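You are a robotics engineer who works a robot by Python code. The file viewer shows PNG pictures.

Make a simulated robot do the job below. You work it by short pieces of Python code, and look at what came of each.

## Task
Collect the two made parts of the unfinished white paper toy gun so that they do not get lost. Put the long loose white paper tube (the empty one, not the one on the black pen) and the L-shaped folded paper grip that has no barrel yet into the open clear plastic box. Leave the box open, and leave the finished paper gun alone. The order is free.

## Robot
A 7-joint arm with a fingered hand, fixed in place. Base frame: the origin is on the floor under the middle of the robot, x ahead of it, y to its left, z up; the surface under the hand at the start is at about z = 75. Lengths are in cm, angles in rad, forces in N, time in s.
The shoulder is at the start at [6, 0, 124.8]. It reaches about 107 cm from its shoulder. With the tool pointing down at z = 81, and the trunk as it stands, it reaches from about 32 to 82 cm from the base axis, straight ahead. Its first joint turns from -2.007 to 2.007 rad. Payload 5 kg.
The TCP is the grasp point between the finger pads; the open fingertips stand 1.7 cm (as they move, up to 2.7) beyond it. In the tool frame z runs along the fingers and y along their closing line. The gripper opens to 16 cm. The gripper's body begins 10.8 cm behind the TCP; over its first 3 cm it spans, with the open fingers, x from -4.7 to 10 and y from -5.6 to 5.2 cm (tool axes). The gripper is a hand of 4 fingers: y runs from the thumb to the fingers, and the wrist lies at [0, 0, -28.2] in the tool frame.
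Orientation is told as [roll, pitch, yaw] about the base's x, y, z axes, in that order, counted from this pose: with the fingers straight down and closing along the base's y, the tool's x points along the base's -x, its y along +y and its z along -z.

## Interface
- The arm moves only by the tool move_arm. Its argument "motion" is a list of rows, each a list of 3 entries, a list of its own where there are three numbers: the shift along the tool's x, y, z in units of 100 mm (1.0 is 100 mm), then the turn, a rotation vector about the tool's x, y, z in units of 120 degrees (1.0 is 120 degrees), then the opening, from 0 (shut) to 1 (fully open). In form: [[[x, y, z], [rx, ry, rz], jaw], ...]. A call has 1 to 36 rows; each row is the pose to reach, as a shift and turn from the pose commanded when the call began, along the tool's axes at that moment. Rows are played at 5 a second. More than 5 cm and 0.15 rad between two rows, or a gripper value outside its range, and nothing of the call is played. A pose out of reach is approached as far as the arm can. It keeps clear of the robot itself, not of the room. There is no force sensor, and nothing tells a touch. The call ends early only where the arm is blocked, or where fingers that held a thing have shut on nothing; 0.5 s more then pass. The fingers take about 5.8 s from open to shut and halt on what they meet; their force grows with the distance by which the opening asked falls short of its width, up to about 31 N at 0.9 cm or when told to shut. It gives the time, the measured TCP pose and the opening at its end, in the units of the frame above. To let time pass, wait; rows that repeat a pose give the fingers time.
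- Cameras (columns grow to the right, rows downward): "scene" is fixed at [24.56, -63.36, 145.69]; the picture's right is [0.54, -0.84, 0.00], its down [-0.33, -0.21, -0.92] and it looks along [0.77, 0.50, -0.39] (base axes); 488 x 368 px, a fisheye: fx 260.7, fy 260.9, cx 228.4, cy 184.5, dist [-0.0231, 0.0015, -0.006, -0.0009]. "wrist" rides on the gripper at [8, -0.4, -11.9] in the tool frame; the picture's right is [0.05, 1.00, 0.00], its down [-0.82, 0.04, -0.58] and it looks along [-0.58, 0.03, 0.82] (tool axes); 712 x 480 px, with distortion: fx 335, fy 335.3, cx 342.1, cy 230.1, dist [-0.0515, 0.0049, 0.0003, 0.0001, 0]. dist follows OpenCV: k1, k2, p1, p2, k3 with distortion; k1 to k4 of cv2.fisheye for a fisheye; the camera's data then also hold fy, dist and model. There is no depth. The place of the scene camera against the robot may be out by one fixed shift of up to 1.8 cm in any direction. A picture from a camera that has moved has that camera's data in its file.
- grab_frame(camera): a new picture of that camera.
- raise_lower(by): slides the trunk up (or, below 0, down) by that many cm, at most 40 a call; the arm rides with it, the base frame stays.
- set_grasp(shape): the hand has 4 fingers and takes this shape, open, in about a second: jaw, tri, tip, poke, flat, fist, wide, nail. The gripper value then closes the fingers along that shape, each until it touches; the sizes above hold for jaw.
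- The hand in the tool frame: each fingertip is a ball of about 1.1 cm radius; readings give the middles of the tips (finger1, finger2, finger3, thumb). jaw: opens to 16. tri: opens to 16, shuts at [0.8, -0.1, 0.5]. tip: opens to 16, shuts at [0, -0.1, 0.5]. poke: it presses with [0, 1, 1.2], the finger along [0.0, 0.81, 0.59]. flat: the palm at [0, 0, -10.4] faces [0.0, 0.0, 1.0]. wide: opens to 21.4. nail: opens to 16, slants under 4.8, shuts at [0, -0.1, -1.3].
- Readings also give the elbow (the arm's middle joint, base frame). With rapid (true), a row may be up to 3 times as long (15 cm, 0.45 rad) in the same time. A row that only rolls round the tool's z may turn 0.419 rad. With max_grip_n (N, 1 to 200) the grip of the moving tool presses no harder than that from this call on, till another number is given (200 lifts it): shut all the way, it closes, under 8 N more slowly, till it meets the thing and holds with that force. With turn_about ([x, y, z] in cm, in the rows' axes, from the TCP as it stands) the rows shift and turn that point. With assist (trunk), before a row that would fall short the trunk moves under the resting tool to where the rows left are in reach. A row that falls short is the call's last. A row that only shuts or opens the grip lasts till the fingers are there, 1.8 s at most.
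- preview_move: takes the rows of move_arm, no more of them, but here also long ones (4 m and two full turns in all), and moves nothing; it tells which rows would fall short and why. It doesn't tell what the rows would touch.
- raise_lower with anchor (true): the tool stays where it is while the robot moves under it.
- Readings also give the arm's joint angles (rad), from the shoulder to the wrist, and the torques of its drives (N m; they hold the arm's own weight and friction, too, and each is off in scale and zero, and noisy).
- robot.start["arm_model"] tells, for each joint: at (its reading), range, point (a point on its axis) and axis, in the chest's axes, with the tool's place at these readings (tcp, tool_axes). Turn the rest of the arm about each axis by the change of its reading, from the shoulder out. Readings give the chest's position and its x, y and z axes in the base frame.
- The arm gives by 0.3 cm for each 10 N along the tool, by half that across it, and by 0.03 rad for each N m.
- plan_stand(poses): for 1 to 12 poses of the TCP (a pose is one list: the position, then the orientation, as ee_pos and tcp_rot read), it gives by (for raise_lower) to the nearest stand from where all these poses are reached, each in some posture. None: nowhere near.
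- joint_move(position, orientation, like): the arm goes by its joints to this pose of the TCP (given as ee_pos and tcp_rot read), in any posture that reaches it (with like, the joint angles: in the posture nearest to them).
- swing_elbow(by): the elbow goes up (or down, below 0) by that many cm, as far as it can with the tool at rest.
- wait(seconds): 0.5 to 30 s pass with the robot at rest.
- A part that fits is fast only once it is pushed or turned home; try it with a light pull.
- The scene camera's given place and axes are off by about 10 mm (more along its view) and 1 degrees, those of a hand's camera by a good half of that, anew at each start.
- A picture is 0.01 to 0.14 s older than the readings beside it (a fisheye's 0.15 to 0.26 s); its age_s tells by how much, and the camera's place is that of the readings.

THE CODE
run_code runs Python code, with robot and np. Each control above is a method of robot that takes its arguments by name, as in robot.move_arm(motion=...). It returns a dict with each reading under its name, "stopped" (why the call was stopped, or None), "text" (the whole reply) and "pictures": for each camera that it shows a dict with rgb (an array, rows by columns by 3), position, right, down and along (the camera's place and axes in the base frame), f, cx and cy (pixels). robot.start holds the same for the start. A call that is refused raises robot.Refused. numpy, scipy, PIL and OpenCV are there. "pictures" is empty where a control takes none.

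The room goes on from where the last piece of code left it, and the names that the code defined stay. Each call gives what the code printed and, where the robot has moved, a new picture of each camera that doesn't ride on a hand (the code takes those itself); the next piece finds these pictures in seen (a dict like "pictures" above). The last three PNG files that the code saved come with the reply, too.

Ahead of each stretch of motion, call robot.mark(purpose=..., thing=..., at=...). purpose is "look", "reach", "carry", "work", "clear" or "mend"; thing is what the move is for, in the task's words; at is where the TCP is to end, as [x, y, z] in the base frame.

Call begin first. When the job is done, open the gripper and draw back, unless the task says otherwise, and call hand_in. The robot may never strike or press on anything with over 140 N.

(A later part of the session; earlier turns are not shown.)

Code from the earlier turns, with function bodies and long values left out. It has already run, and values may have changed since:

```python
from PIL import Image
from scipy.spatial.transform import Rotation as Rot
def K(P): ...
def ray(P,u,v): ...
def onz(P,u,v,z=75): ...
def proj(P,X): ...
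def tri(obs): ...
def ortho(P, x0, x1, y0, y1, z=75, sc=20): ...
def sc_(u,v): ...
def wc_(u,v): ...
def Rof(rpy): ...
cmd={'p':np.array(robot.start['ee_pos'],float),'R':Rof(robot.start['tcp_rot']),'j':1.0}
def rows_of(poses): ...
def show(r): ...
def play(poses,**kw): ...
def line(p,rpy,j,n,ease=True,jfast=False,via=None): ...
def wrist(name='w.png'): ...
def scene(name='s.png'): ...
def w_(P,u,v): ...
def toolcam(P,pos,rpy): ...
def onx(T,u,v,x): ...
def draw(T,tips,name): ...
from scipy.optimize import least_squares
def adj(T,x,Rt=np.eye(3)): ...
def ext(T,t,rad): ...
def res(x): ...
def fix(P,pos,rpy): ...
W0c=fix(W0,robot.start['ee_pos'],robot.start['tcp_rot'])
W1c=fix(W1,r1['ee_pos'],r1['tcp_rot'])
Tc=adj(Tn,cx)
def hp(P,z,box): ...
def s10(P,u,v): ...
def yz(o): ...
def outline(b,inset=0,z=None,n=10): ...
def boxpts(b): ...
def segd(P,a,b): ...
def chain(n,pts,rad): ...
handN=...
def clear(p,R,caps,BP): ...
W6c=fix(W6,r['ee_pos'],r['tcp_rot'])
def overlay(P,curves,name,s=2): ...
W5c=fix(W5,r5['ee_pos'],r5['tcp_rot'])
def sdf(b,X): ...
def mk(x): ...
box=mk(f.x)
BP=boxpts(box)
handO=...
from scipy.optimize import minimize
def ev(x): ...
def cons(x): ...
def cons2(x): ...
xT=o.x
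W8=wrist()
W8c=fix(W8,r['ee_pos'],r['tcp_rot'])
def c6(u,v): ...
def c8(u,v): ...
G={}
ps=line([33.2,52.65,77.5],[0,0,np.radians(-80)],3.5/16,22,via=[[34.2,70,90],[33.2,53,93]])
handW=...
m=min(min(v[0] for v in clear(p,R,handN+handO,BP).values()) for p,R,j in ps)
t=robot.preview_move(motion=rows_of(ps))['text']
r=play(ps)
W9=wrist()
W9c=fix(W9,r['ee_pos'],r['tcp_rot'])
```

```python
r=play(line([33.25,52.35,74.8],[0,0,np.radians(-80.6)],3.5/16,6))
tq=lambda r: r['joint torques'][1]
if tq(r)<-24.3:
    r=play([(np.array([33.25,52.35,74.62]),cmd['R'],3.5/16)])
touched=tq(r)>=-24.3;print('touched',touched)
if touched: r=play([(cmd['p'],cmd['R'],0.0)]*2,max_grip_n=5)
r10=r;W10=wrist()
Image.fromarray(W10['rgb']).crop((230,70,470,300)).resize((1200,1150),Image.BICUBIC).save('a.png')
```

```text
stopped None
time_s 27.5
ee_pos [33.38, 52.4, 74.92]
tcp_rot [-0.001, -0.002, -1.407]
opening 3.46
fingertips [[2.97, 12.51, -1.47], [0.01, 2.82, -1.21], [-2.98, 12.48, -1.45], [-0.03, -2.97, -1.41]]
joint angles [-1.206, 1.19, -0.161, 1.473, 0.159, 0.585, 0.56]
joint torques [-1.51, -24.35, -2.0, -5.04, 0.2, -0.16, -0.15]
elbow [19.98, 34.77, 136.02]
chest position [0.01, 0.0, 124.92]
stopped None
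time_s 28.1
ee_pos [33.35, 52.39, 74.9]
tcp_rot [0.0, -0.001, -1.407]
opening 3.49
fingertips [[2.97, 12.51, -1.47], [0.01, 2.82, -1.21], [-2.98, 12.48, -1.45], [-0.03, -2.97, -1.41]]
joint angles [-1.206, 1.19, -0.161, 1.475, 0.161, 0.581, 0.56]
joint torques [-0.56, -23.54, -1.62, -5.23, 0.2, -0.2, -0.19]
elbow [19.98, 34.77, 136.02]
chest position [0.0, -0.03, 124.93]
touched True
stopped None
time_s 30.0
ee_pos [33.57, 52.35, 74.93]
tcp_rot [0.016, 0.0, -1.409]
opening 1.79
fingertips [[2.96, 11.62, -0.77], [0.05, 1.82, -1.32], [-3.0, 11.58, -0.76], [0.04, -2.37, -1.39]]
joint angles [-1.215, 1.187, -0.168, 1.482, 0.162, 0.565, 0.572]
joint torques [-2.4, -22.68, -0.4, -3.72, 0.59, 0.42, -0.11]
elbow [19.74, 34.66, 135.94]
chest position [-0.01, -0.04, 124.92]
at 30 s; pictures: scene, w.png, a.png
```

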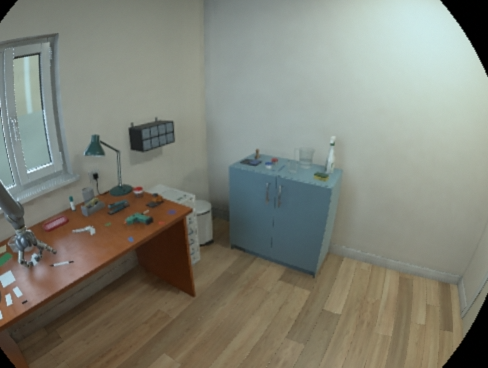

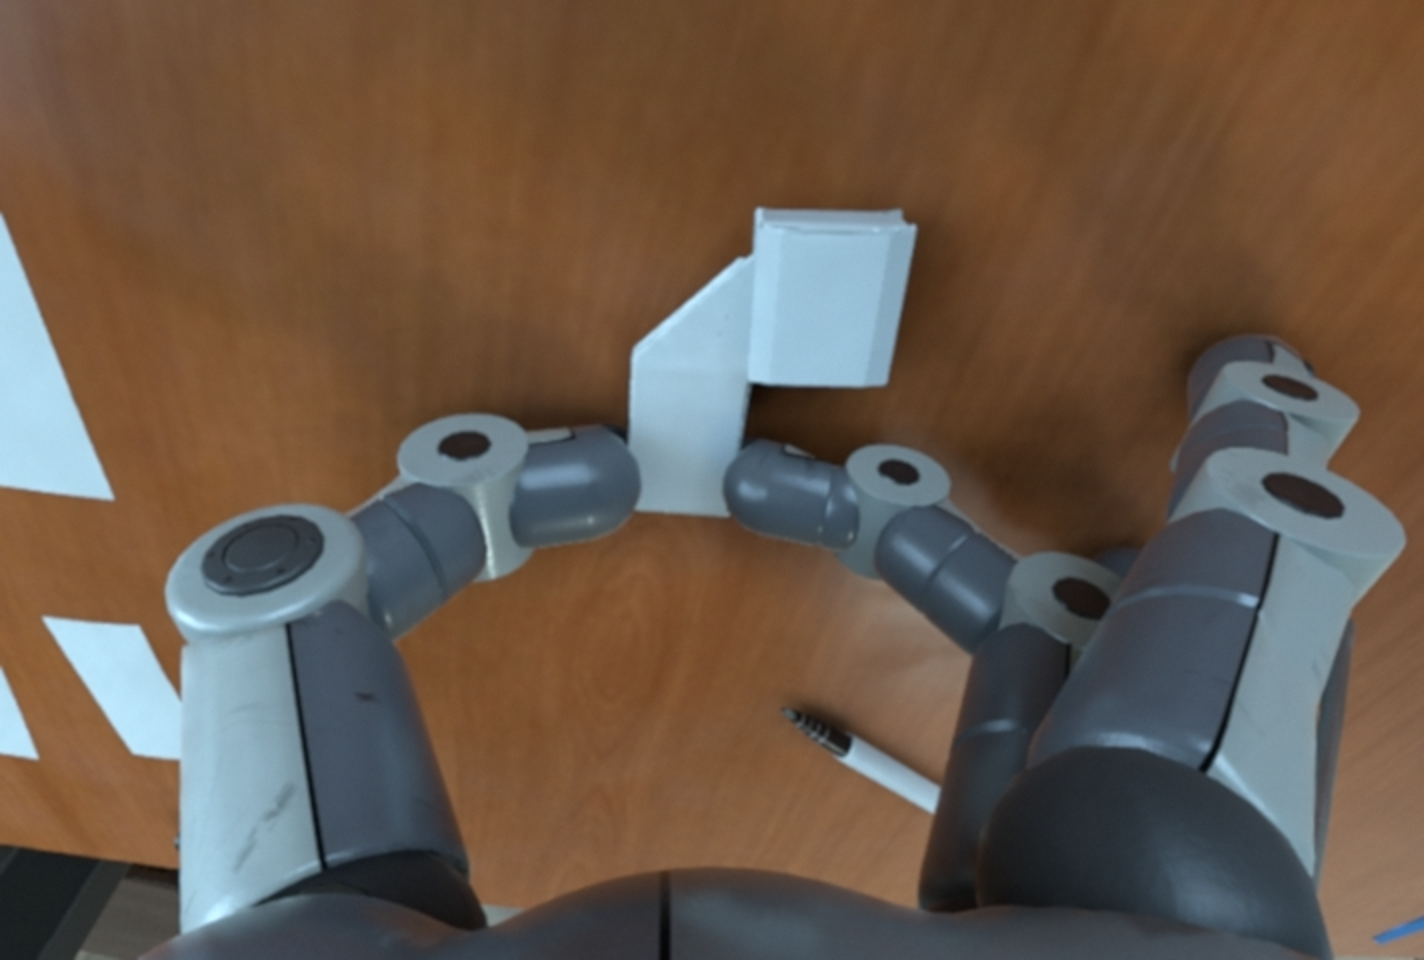

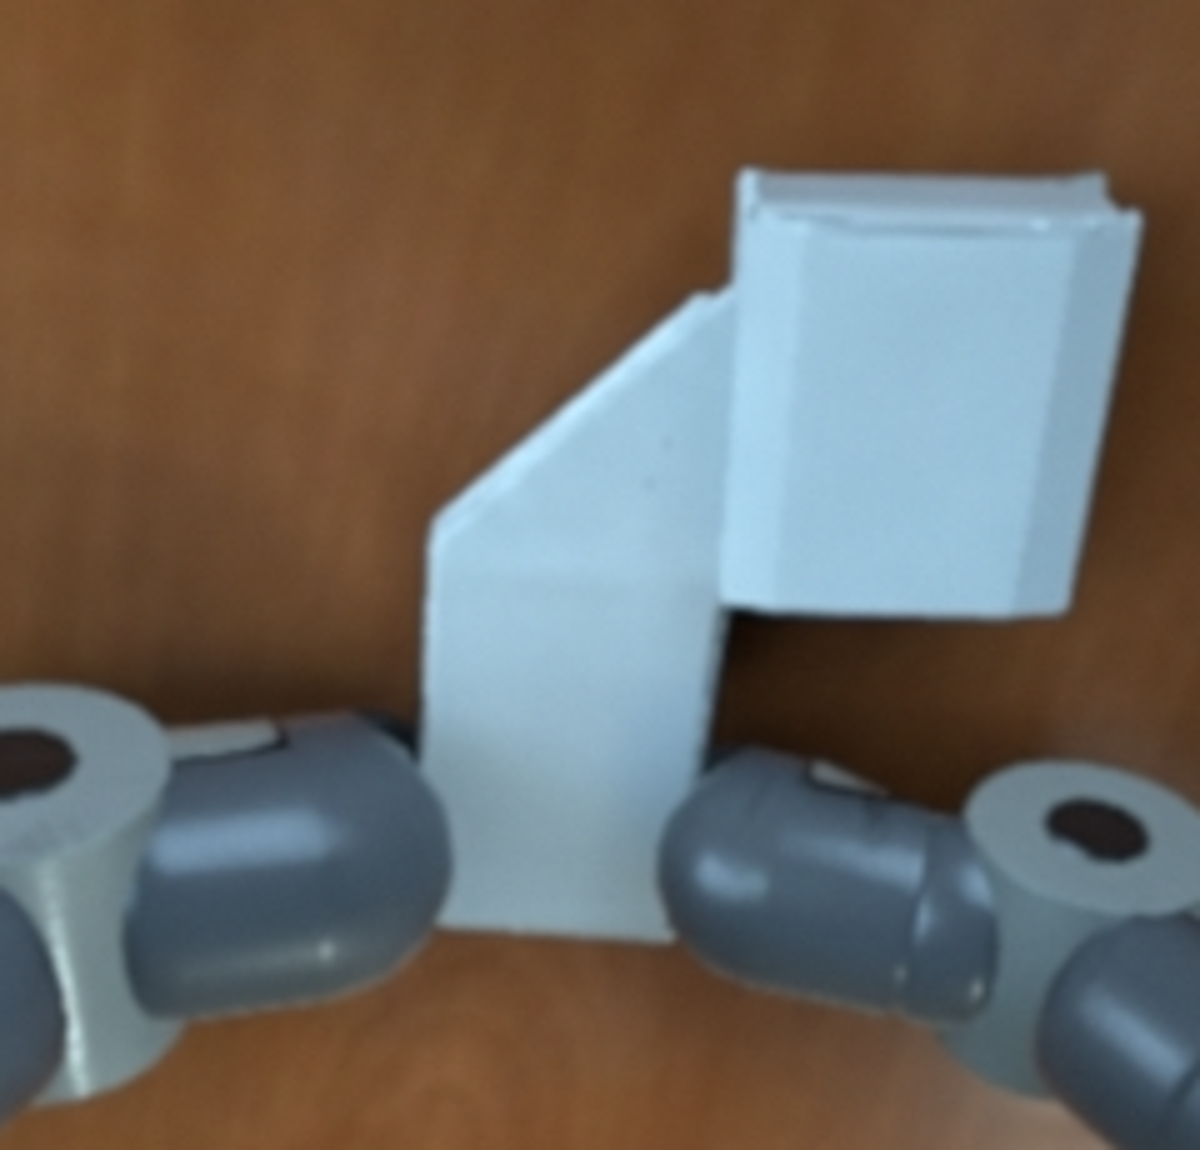

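```python
robot.mark(purpose='carry',thing='L-shaped folded paper grip',at=[33,69,81.5])
r=play([(np.array([33.25,52.35,74.62+0.8*i]),cmd['R'],0.0) for i in range(1,5)])
r11=r;W11=wrist();S11=scene()
Image.fromarray(W11['rgb']).crop((230,70,470,300)).resize((1200,1150),Image.BICUBIC).save('a.png')
```

```text
stopped None
time_s 31.4
ee_pos [33.31, 52.43, 77.78]
tcp_rot [-0.001, -0.002, -1.405]
opening 1.55
fingertips [[3.04, 10.13, 0.26], [0.02, 1.83, -1.17], [-3.01, 10.1, 0.27], [0.05, -2.18, -1.45]]
joint angles [-1.213, 1.124, -0.169, 1.517, 0.145, 0.613, 0.555]
joint torques [-0.62, -24.96, -3.33, -6.35, 0.03, -0.19, -0.08]
elbow [19.56, 34.05, 138.31]
chest position [0.01, 0.01, 124.92]
at 31 s; pictures: scene, w.png, s.png, a.png
```

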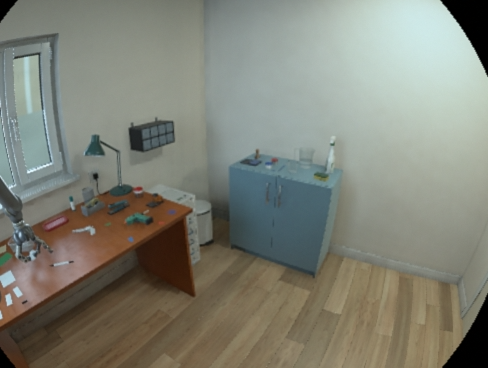

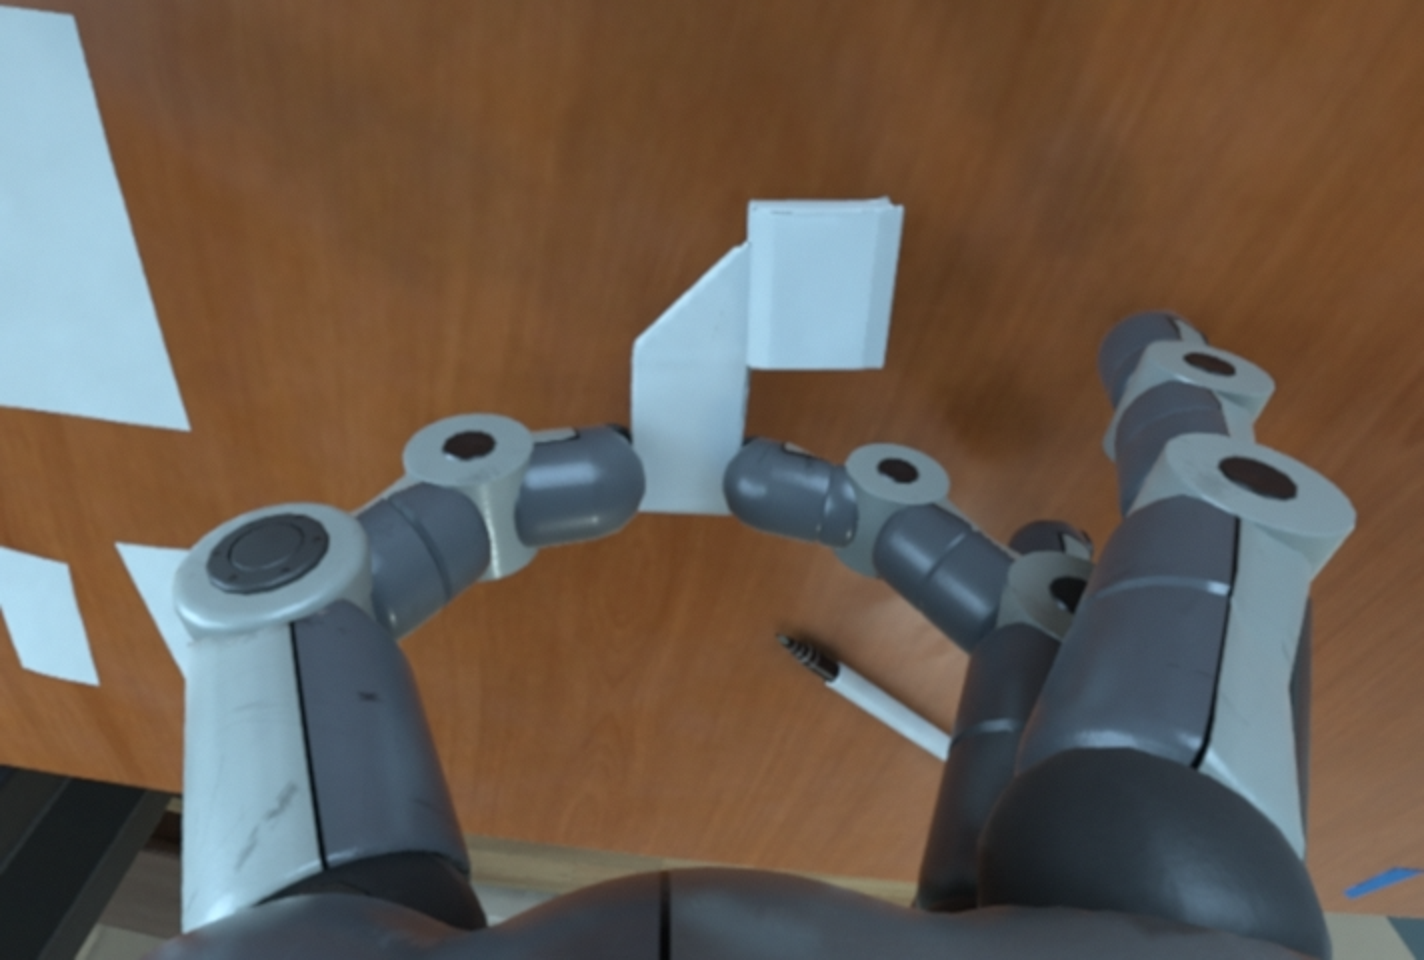

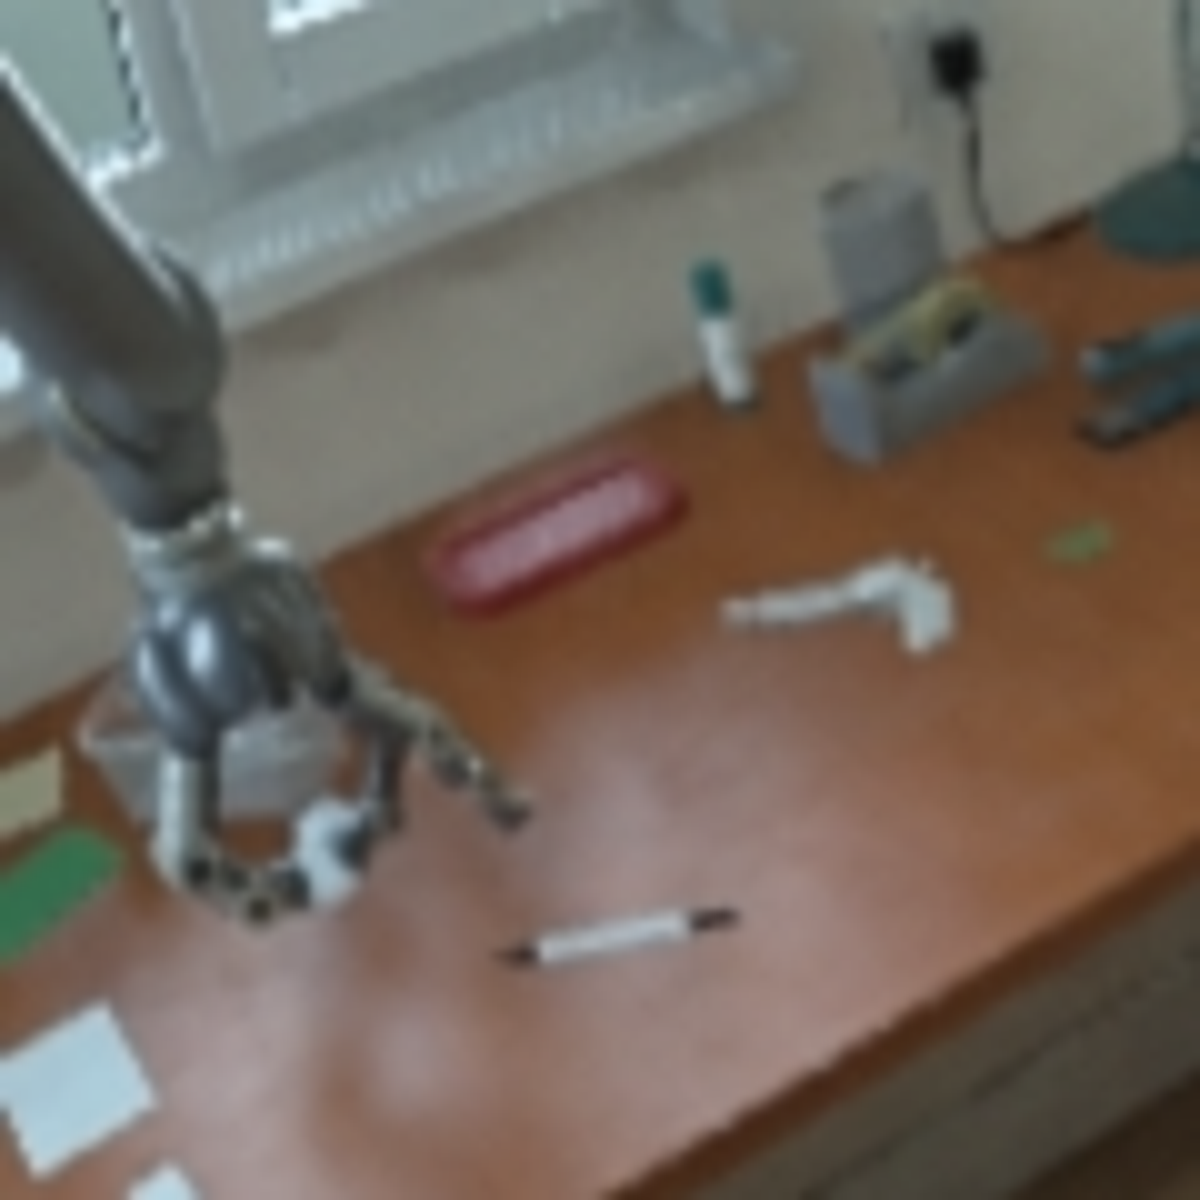

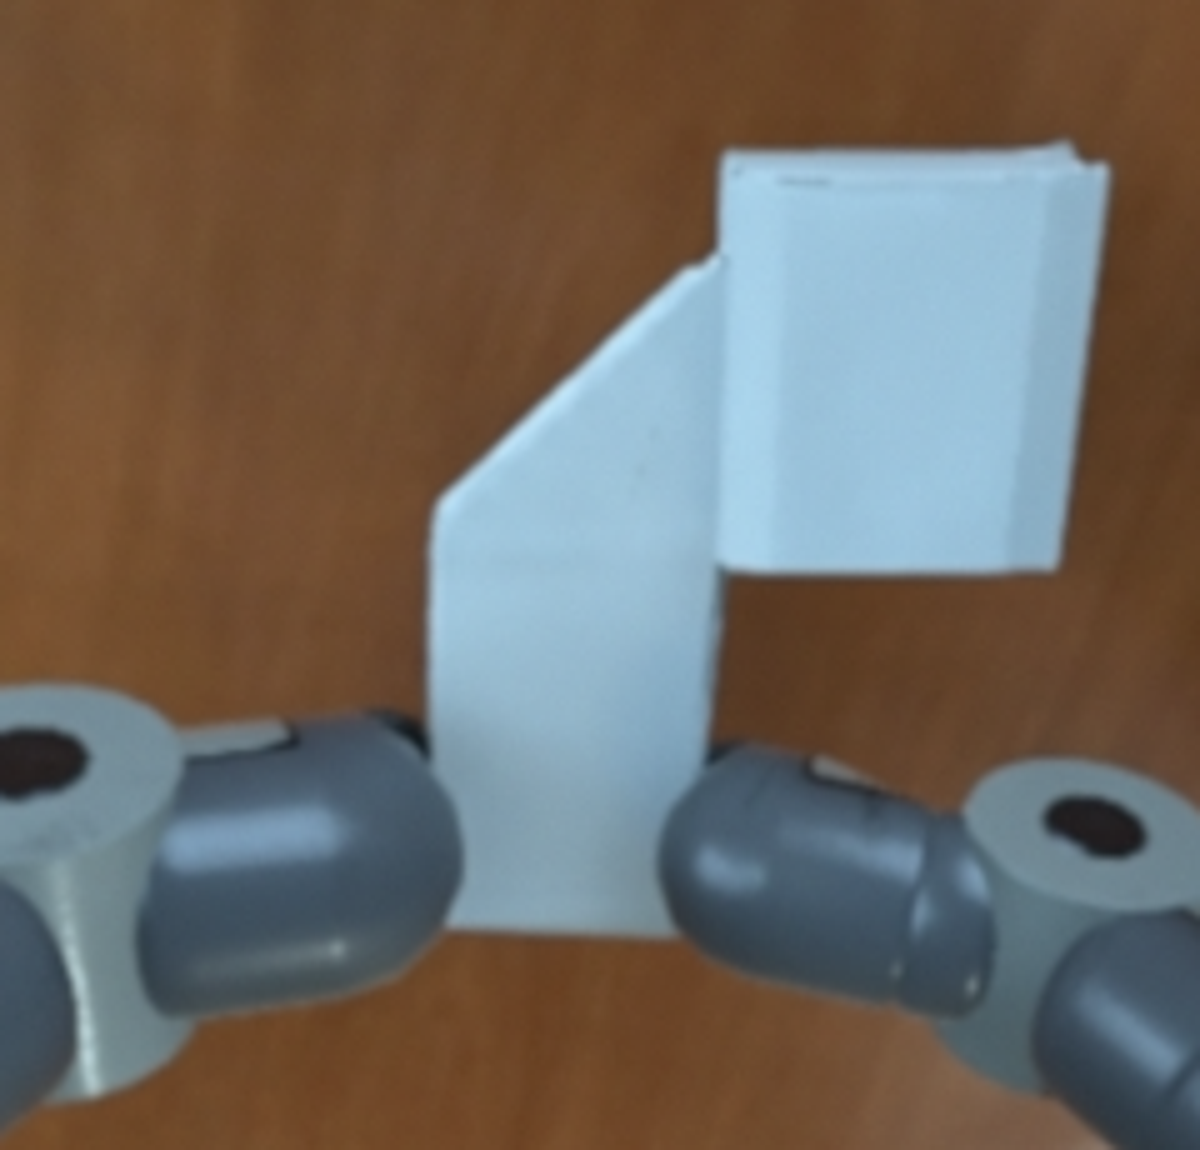

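```python
cor=[((640,460),75.15,(636,511)),((730,463),75.15,(739,515)),((645,319),75.55,(635,342)),((749,194),74.9,(750,200)),((869,192),74.9,(888,196)),((882,207),76.0,(904,206)),((862,341),76.0,(884,367)),((746,342),76.0,(748,367))]
M=np.array([onz(*w_(W9c,*a),z) for a,z,b in cor]);print(M)
Rg=Rof([0,0,np.radians(-80.6)]);Mt=(M-[33.3,52.4,74.9])@Rg
def tf(x,P): return Rot.from_rotvec(x[3:]).apply(P)+x[:3]
f=least_squares(lambda x:np.r_[((proj(Tc,tf(x,Mt))+.5)*2-.5-np.array([b for a,z,b in cor])).ravel()/1.5,x[:3]/0.2],np.zeros(6))
print(f.x[:3],np.degrees(f.x[3:]),f.fun)
ex=np.array([Mt[6]+[0,0,1.2],Mt[7]+[0,0,1.2],Mt[3]+[0,0,-1.2],Mt[2]+[0,0,.4],Mt[0]+[0,0,.4],Mt[1]+[0,0,.4]])
GP=tf(f.x,np.vstack([Mt,ex]));print(GP)
for n,u,v,x in [('th dist',470,446,1.3),('th mid',268,553,1.5),('f2 dist',898,471,1.1),('f2 mid',1076,595,1.2),('f1 dist',1209,364,4.1),('f1 mid',1257,478,4.2)]:
    print(n,onx(Tc,u,v,x))
handG=chain('th',[[0,-2.18,-1.45],[0,-4.5,-2.0],[0,-6.6,-5.5],[0,-3,-12]],1.35)+chain('f2',[[0,1.83,-1.2],[0,4.2,-1.85],[0,6.3,-5.3],[0,2.5,-12]],1.15)+chain('f1',[[3,10.1,.27],[3,9.1,-2.25],[3,7.2,-6.0],[3,2.5,-12]],1.15)+chain('f3',[[-3,10.1,.27],[-3,9.1,-2.25],[-3,7.2,-6],[-3,2.5,-12]],1.15)+chain('cam',[[8.8,-.4,-13],[4,0,-14]],2.3)
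handGO=chain('tho',[[0,-2.9,-1.4],[0,-5.2,-2.0],[0,-7.1,-5.7]],1.35)+chain('f2o',[[0,2.7,-1.2],[0,5.0,-1.95],[0,6.9,-5.6]],1.15)
def inside(X):
    t=np.clip((box['top']-X[2])/(box['top']-box['bot']),0,1)
    return -sdf(box,X)-0.55-box['tap']*t
def evG(x):
    p=x[:3];R=Rof(x[3:]);ch=np.array([segd(BP,p+R@a,p+R@b)-rad for n,a,b,rad in handG+handGO])
    X=p+GP@R.T
    return ch,np.array([inside(q) for q in X]),X,np.linalg.norm(p-28.2*R[:,2]-[5.9,0,124.8])
def consG(x):
    ch,ins,X,wd=evG(x);fl=np.array([-sdf(box,q)-1.25 for q in X])
    return np.r_[ch-0.45,ins-0.8,fl-0.6,77.4-wd,x[4]+0.68,X[:,2].min()-76.0]
o=minimize(lambda x:evG(x)[2][:,2].mean()+x[3]**2,[33.5,69,82,0.15,-0.6,-0.55],constraints={'type':'ineq','fun':consG},method='SLSQP')
xG=o.x;print(xG,o.success);print(evG(xG))
```

```text
[[32.17 50.52 75.15]
 [34.64 51.02 75.15]
 [31.49 54.87 75.55]
 [33.18 58.06 74.9 ]
 [35.78 58.73 74.9 ]
 [35.83 58.7  76.  ]
 [36.55 55.71 76.  ]
 [33.9  55.05 76.  ]]
[-0.    0.12  0.19] [-4.56 -6.78 -1.18] [-0.56 -0.66 -0.69  0.29 -0.15  0.61  0.49  0.31  0.53 -0.26 -1.22 -0.49
  0.88 -0.24  0.54  0.53 -0.01  0.58  0.93]
[[-1.66 -1.3  -0.15]
 [-1.52  1.22 -0.34]
 [ 2.75 -1.36 -0.03]
 [ 5.58  0.83  0.79]
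 [ 5.89  3.49  0.61]
 [ 5.98  3.45 -0.49]
 [ 2.94  3.72 -0.87]
 [ 2.65  1.01 -0.69]
 [ 2.8   3.81  0.32]
 [ 2.51  1.11  0.5 ]
 [ 5.72  0.74 -0.4 ]
 [ 2.7  -1.33  0.37]
 [-1.71 -1.26  0.25]
 [-1.56  1.25  0.06]]
th dist [ 1.3  -4.45 -2.05]
th mid [ 1.5  -6.62 -5.54]
f2 dist [ 1.1   4.16 -1.86]
f2 mid [ 1.2   6.27 -5.29]
f1 dist [ 4.1   9.05 -2.31]
f1 mid [ 4.2   7.2  -6.05]
[34.51 69.83 80.98 -0.03 -0.63 -0.18] True
(array([0.59, 0.65, 4.03, 0.59, 0.59, 3.29, 0.84, 0.45, 2.09, 4.59, 4.6 ,
       5.82, 4.59, 0.45, 0.67, 0.45, 0.62]), array([2.76, 1.98, 1.97, 2.66, 2.31, 2.78, 1.66, 3.86, 1.1 , 3.3 , 2.31,
       2.08, 2.54, 1.83]), array([[35.5 , 68.34, 82.1 ],
       [35.76, 70.85, 82.11],
       [32.04, 68.89, 79.42],
       [30.66, 71.34, 77.06],
       [30.82, 74.01, 76.96],
       [30.11, 74.13, 77.8 ],
       [32.37, 74.01, 79.88],
       [32.19, 71.28, 79.96],
       [33.18, 73.93, 79.  ],
       [33.  , 71.21, 79.08],
       [29.85, 71.42, 77.94],
       [32.31, 68.86, 79.13],
       [35.77, 68.31, 81.81],
       [36.03, 70.83, 81.82]]), np.float64(77.40000000003626))
at 31 s; pictures: none, as the robot has not moved
```

```python
def consG(x):
    ch,ins,X,wd=evG(x);fl=np.array([-sdf(box,q)-1.25 for q in X])
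    return np.r_[ch-0.5,ins-0.8,fl-0.6,77.4-wd,x[4]+0.68,X[:,2].min()-76.0,-0.25-x[5]]
o=minimize(lambda x:evG(x)[2][:,2].min()+x[3]**2,xG,constraints={'type':'ineq','fun':consG},method='SLSQP')
xG=o.x;print(xG,o.success,evG(xG)[0],evG(xG)[2][:,2].min())
ps=line(xG[:3]+[0,0,3.5],xG[3:],0,22,via=[[33.25,52.35,90],[xG[0],xG[1]-1,93]])
mm=[]
for p,R,j in ps:
    c=clear(p,R,handG,BP);k=min(c,key=lambda k:c[k][0]);X=p+GP@R.T
    dg=min(segd(BP,a,b) for i,a in enumerate(X) for b in X[:i]);mm.append(min(dg,c[k][0]))
    print(p,k,c[k][0],round(dg,2),np.linalg.norm(p-28.2*R[:,2]-[5.9,0,124.8]).round(1))
t=robot.preview_move(motion=rows_of(ps+[(xG[:3],Rof(xG[3:]),0)]))['text'];print(t)
assert o.success and min(mm)>1.2 and t.startswith('every')
robot.mark(purpose='carry',thing='L-shaped folded paper grip',at=[float(v) for v in xG[:3]])
r=play(ps)
r12=r;W12=wrist();S12=scene();W12c=fix(W12,r['ee_pos'],r['tcp_rot'])
overlay(W12c,[outline(box),outline(box,1.25,74.9),np.array(r['ee_pos'])+GP@Rof(r['tcp_rot']).T],'a.png');
```

```text
[35.31 68.76 81.25 -0.01 -0.68 -0.25] True [0.65 0.78 4.22 0.9  0.9  3.5  1.04 0.68 2.15 4.71 4.74 6.07 3.78 0.5
 0.85 0.77 0.9 ] 77.05564762855909
[33.25 52.38 78.74] f11 7.65 5.2 61.9
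[33.27 52.5  79.82] f11 7.43 4.78 61.9
[33.3  52.73 81.  ] f10 7.09 4.46 62.0
[33.35 53.11 82.23] f10 6.69 4.15 62.3
[33.42 53.67 83.48] f10 6.26 3.9 62.8
[33.52 54.39 84.69] f10 5.98 3.91 63.5
[33.64 55.3  85.82] f10 5.89 4.19 64.3
[33.78 56.36 86.84] f10 5.97 4.67 65.3
[33.94 57.55 87.72] f10 6.18 5.19 66.5
[34.1  58.84 88.43] f10 6.5 5.58 67.7
[34.28 60.18 88.95] f10 6.85 5.79 69.0
[34.45 61.53 89.27] f10 7.05 5.85 70.3
[34.62 62.85 89.39] f10 7.06 5.79 71.5
[34.78 64.09 89.32] f10 6.95 5.61 72.6
[34.92 65.21 89.07] f10 6.72 5.35 73.6
[35.04 66.19 88.66] f10 6.35 5.02 74.5
[35.13 67.01 88.11] f10 5.88 4.63 75.1
[35.2  67.65 87.47] f10 5.31 4.08 75.7
[35.26 68.13 86.77] f10 4.7 3.35 76.0
[35.29 68.46 86.05] f10 4.08 2.81 76.3
[35.3  68.66 85.36] f10 3.51 2.45 76.4
[35.31 68.76 84.75] f10 2.96 2.14 76.5
every row is in reach
fingertips at the last pose, as now bent (base frame): [[35.8, 79.1, 79.1], [35.1, 70.8, 82.1], [40.3, 77.9, 82.9], [34.0, 66.9, 82.3]]
stopped None
time_s 36.1
ee_pos [35.48, 68.9, 84.86]
tcp_rot [-0.01, -0.679, -0.251]
opening 1.55
fingertips [[3.04, 10.13, 0.26], [0.02, 1.83, -1.17], [-3.01, 10.1, 0.27], [0.05, -2.18, -1.45]]
joint angles [-1.539, 1.524, -0.433, 0.628, -0.639, 1.347, -0.086]
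joint torques [-0.15, -29.33, -5.17, -9.45, -0.96, -0.41, 0.11]
elbow [8.75, 38.44, 123.08]
chest position [-0.01, 0.01, 124.92]
at 36 s; pictures: scene, w.png, s.png, a.png
```

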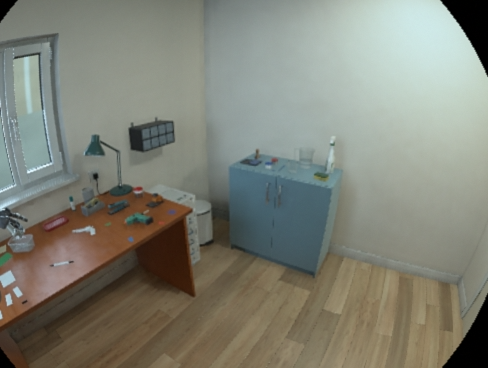

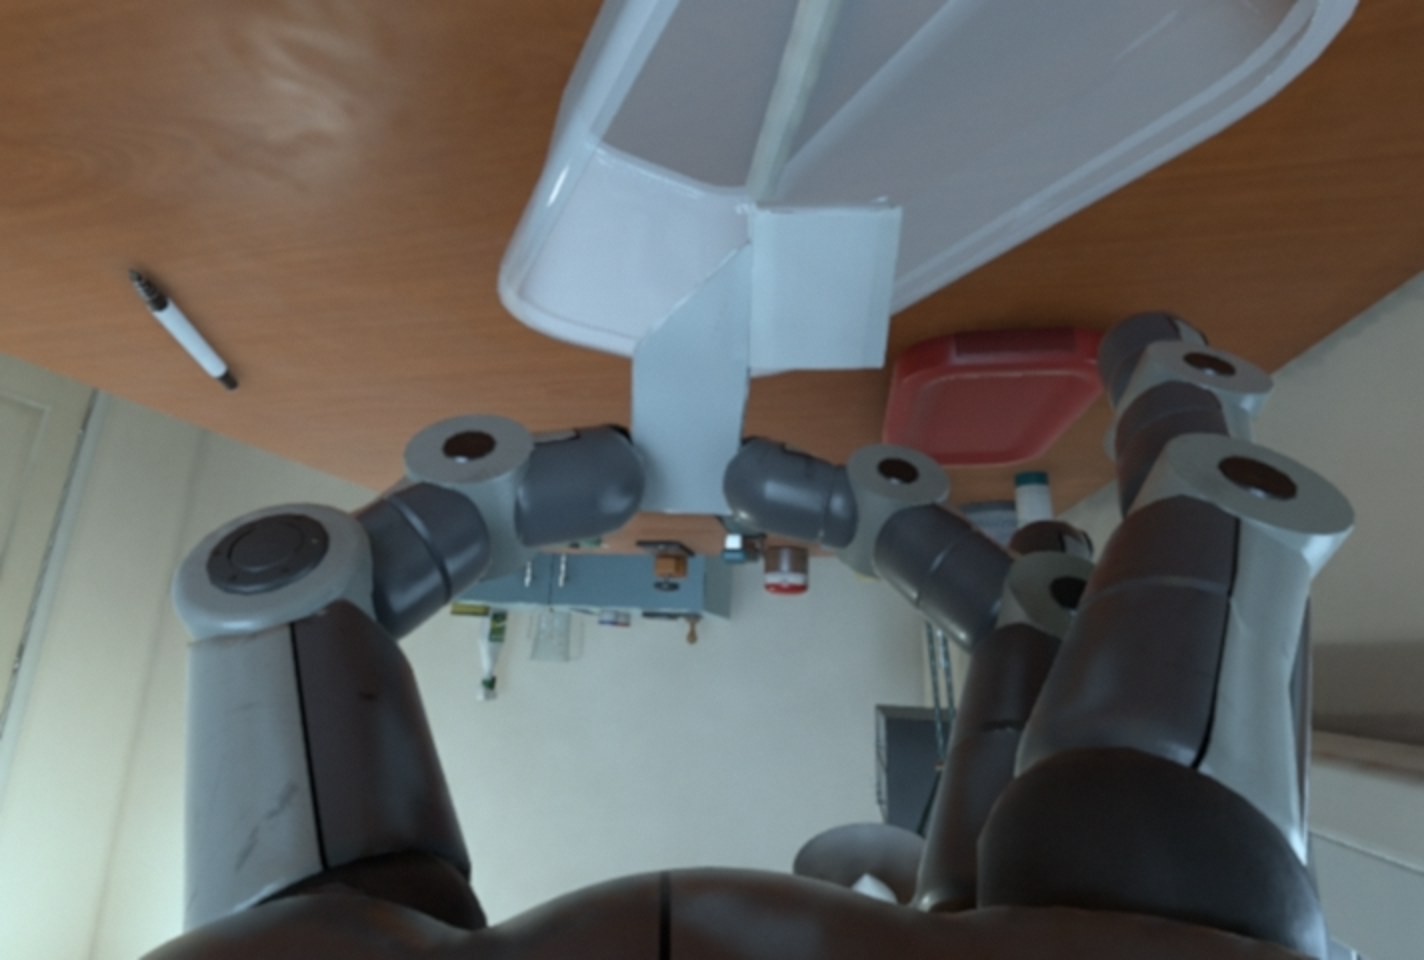

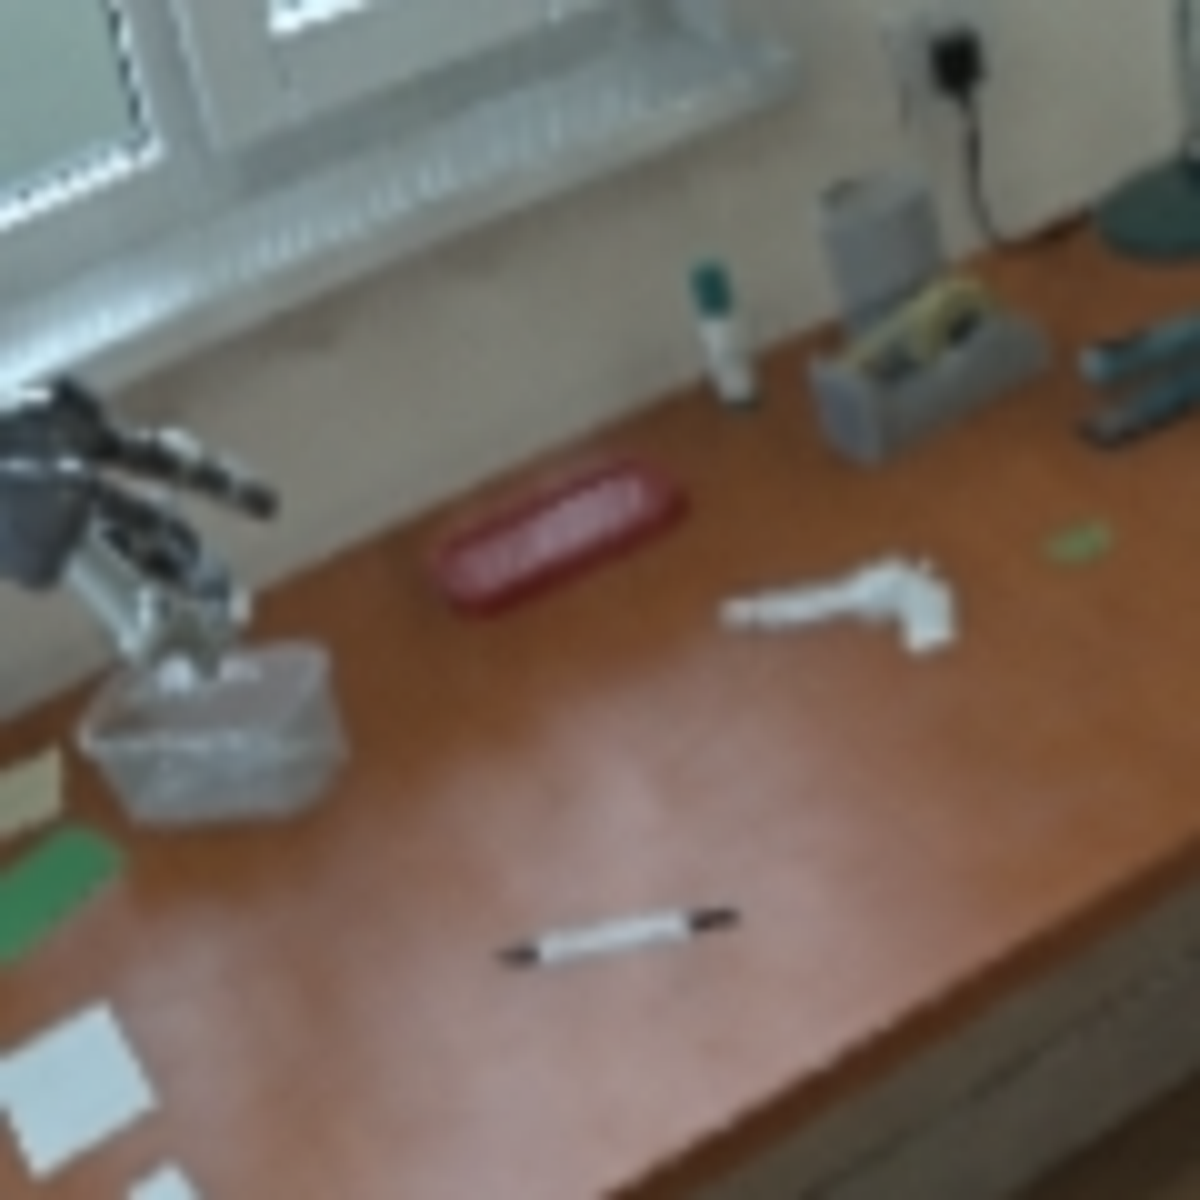

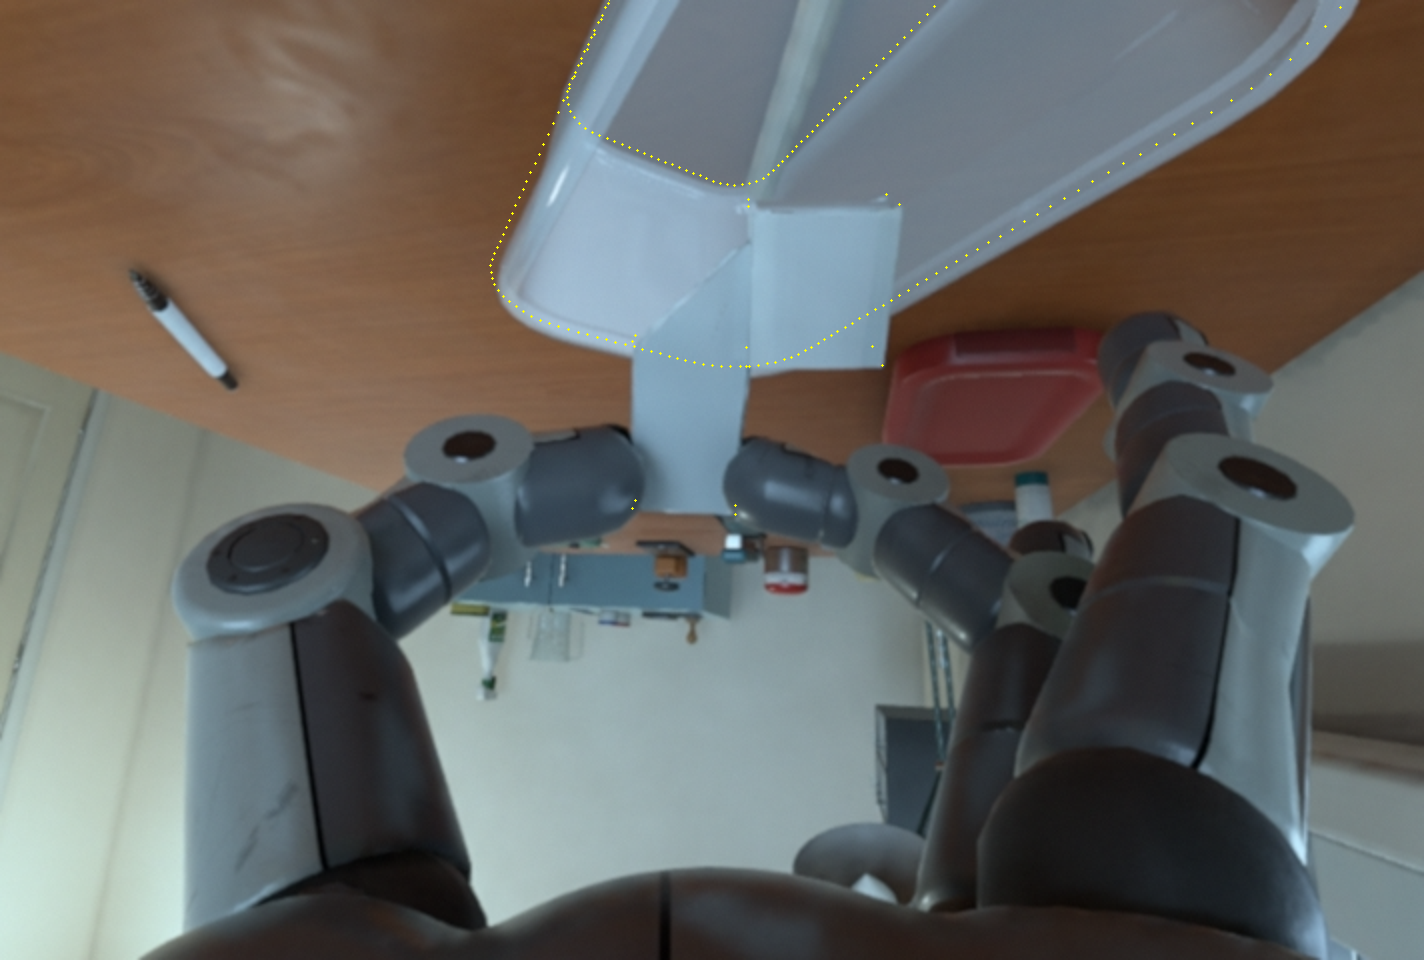

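```python
r=play(line([35.15,68.85,81.3],[0.02,-0.68,-0.26],0,6))
W13=wrist('a.png')
if r['stopped'] is None:
    robot.mark(purpose='clear',thing='L-shaped folded paper grip',at=[35.15,68.85,81.3])
    r=play([(cmd['p'],cmd['R'],3.3/16)])
r14=r;W14=wrist();S14=scene()
```

```text
stopped None
time_s 37.8
ee_pos [35.26, 68.88, 81.24]
tcp_rot [0.021, -0.678, -0.259]
opening 1.55
fingertips [[3.04, 10.13, 0.26], [0.02, 1.83, -1.17], [-3.01, 10.1, 0.27], [0.05, -2.18, -1.45]]
joint angles [-1.532, 1.59, -0.428, 0.583, -0.634, 1.309, -0.033]
joint torques [-2.15, -28.98, -5.04, -8.48, -0.73, -0.25, -0.05]
elbow [8.96, 38.27, 120.76]
chest position [0.01, 0.01, 124.92]
stopped None
time_s 39.3
ee_pos [35.22, 68.89, 81.26]
tcp_rot [0.022, -0.678, -0.259]
opening 3.3
fingertips [[3.04, 12.08, -1.03], [-0.03, 2.73, -1.17], [-2.92, 12.46, -1.4], [0.06, -3.04, -1.44]]
joint angles [-1.534, 1.59, -0.428, 0.585, -0.634, 1.307, -0.033]
joint torques [-0.14, -28.96, -4.89, -9.62, -0.78, -0.18, -0.02]
elbow [9.09, 38.34, 120.64]
chest position [0.0, 0.01, 124.92]
at 39 s; pictures: scene, a.png, w.png, s.png
```

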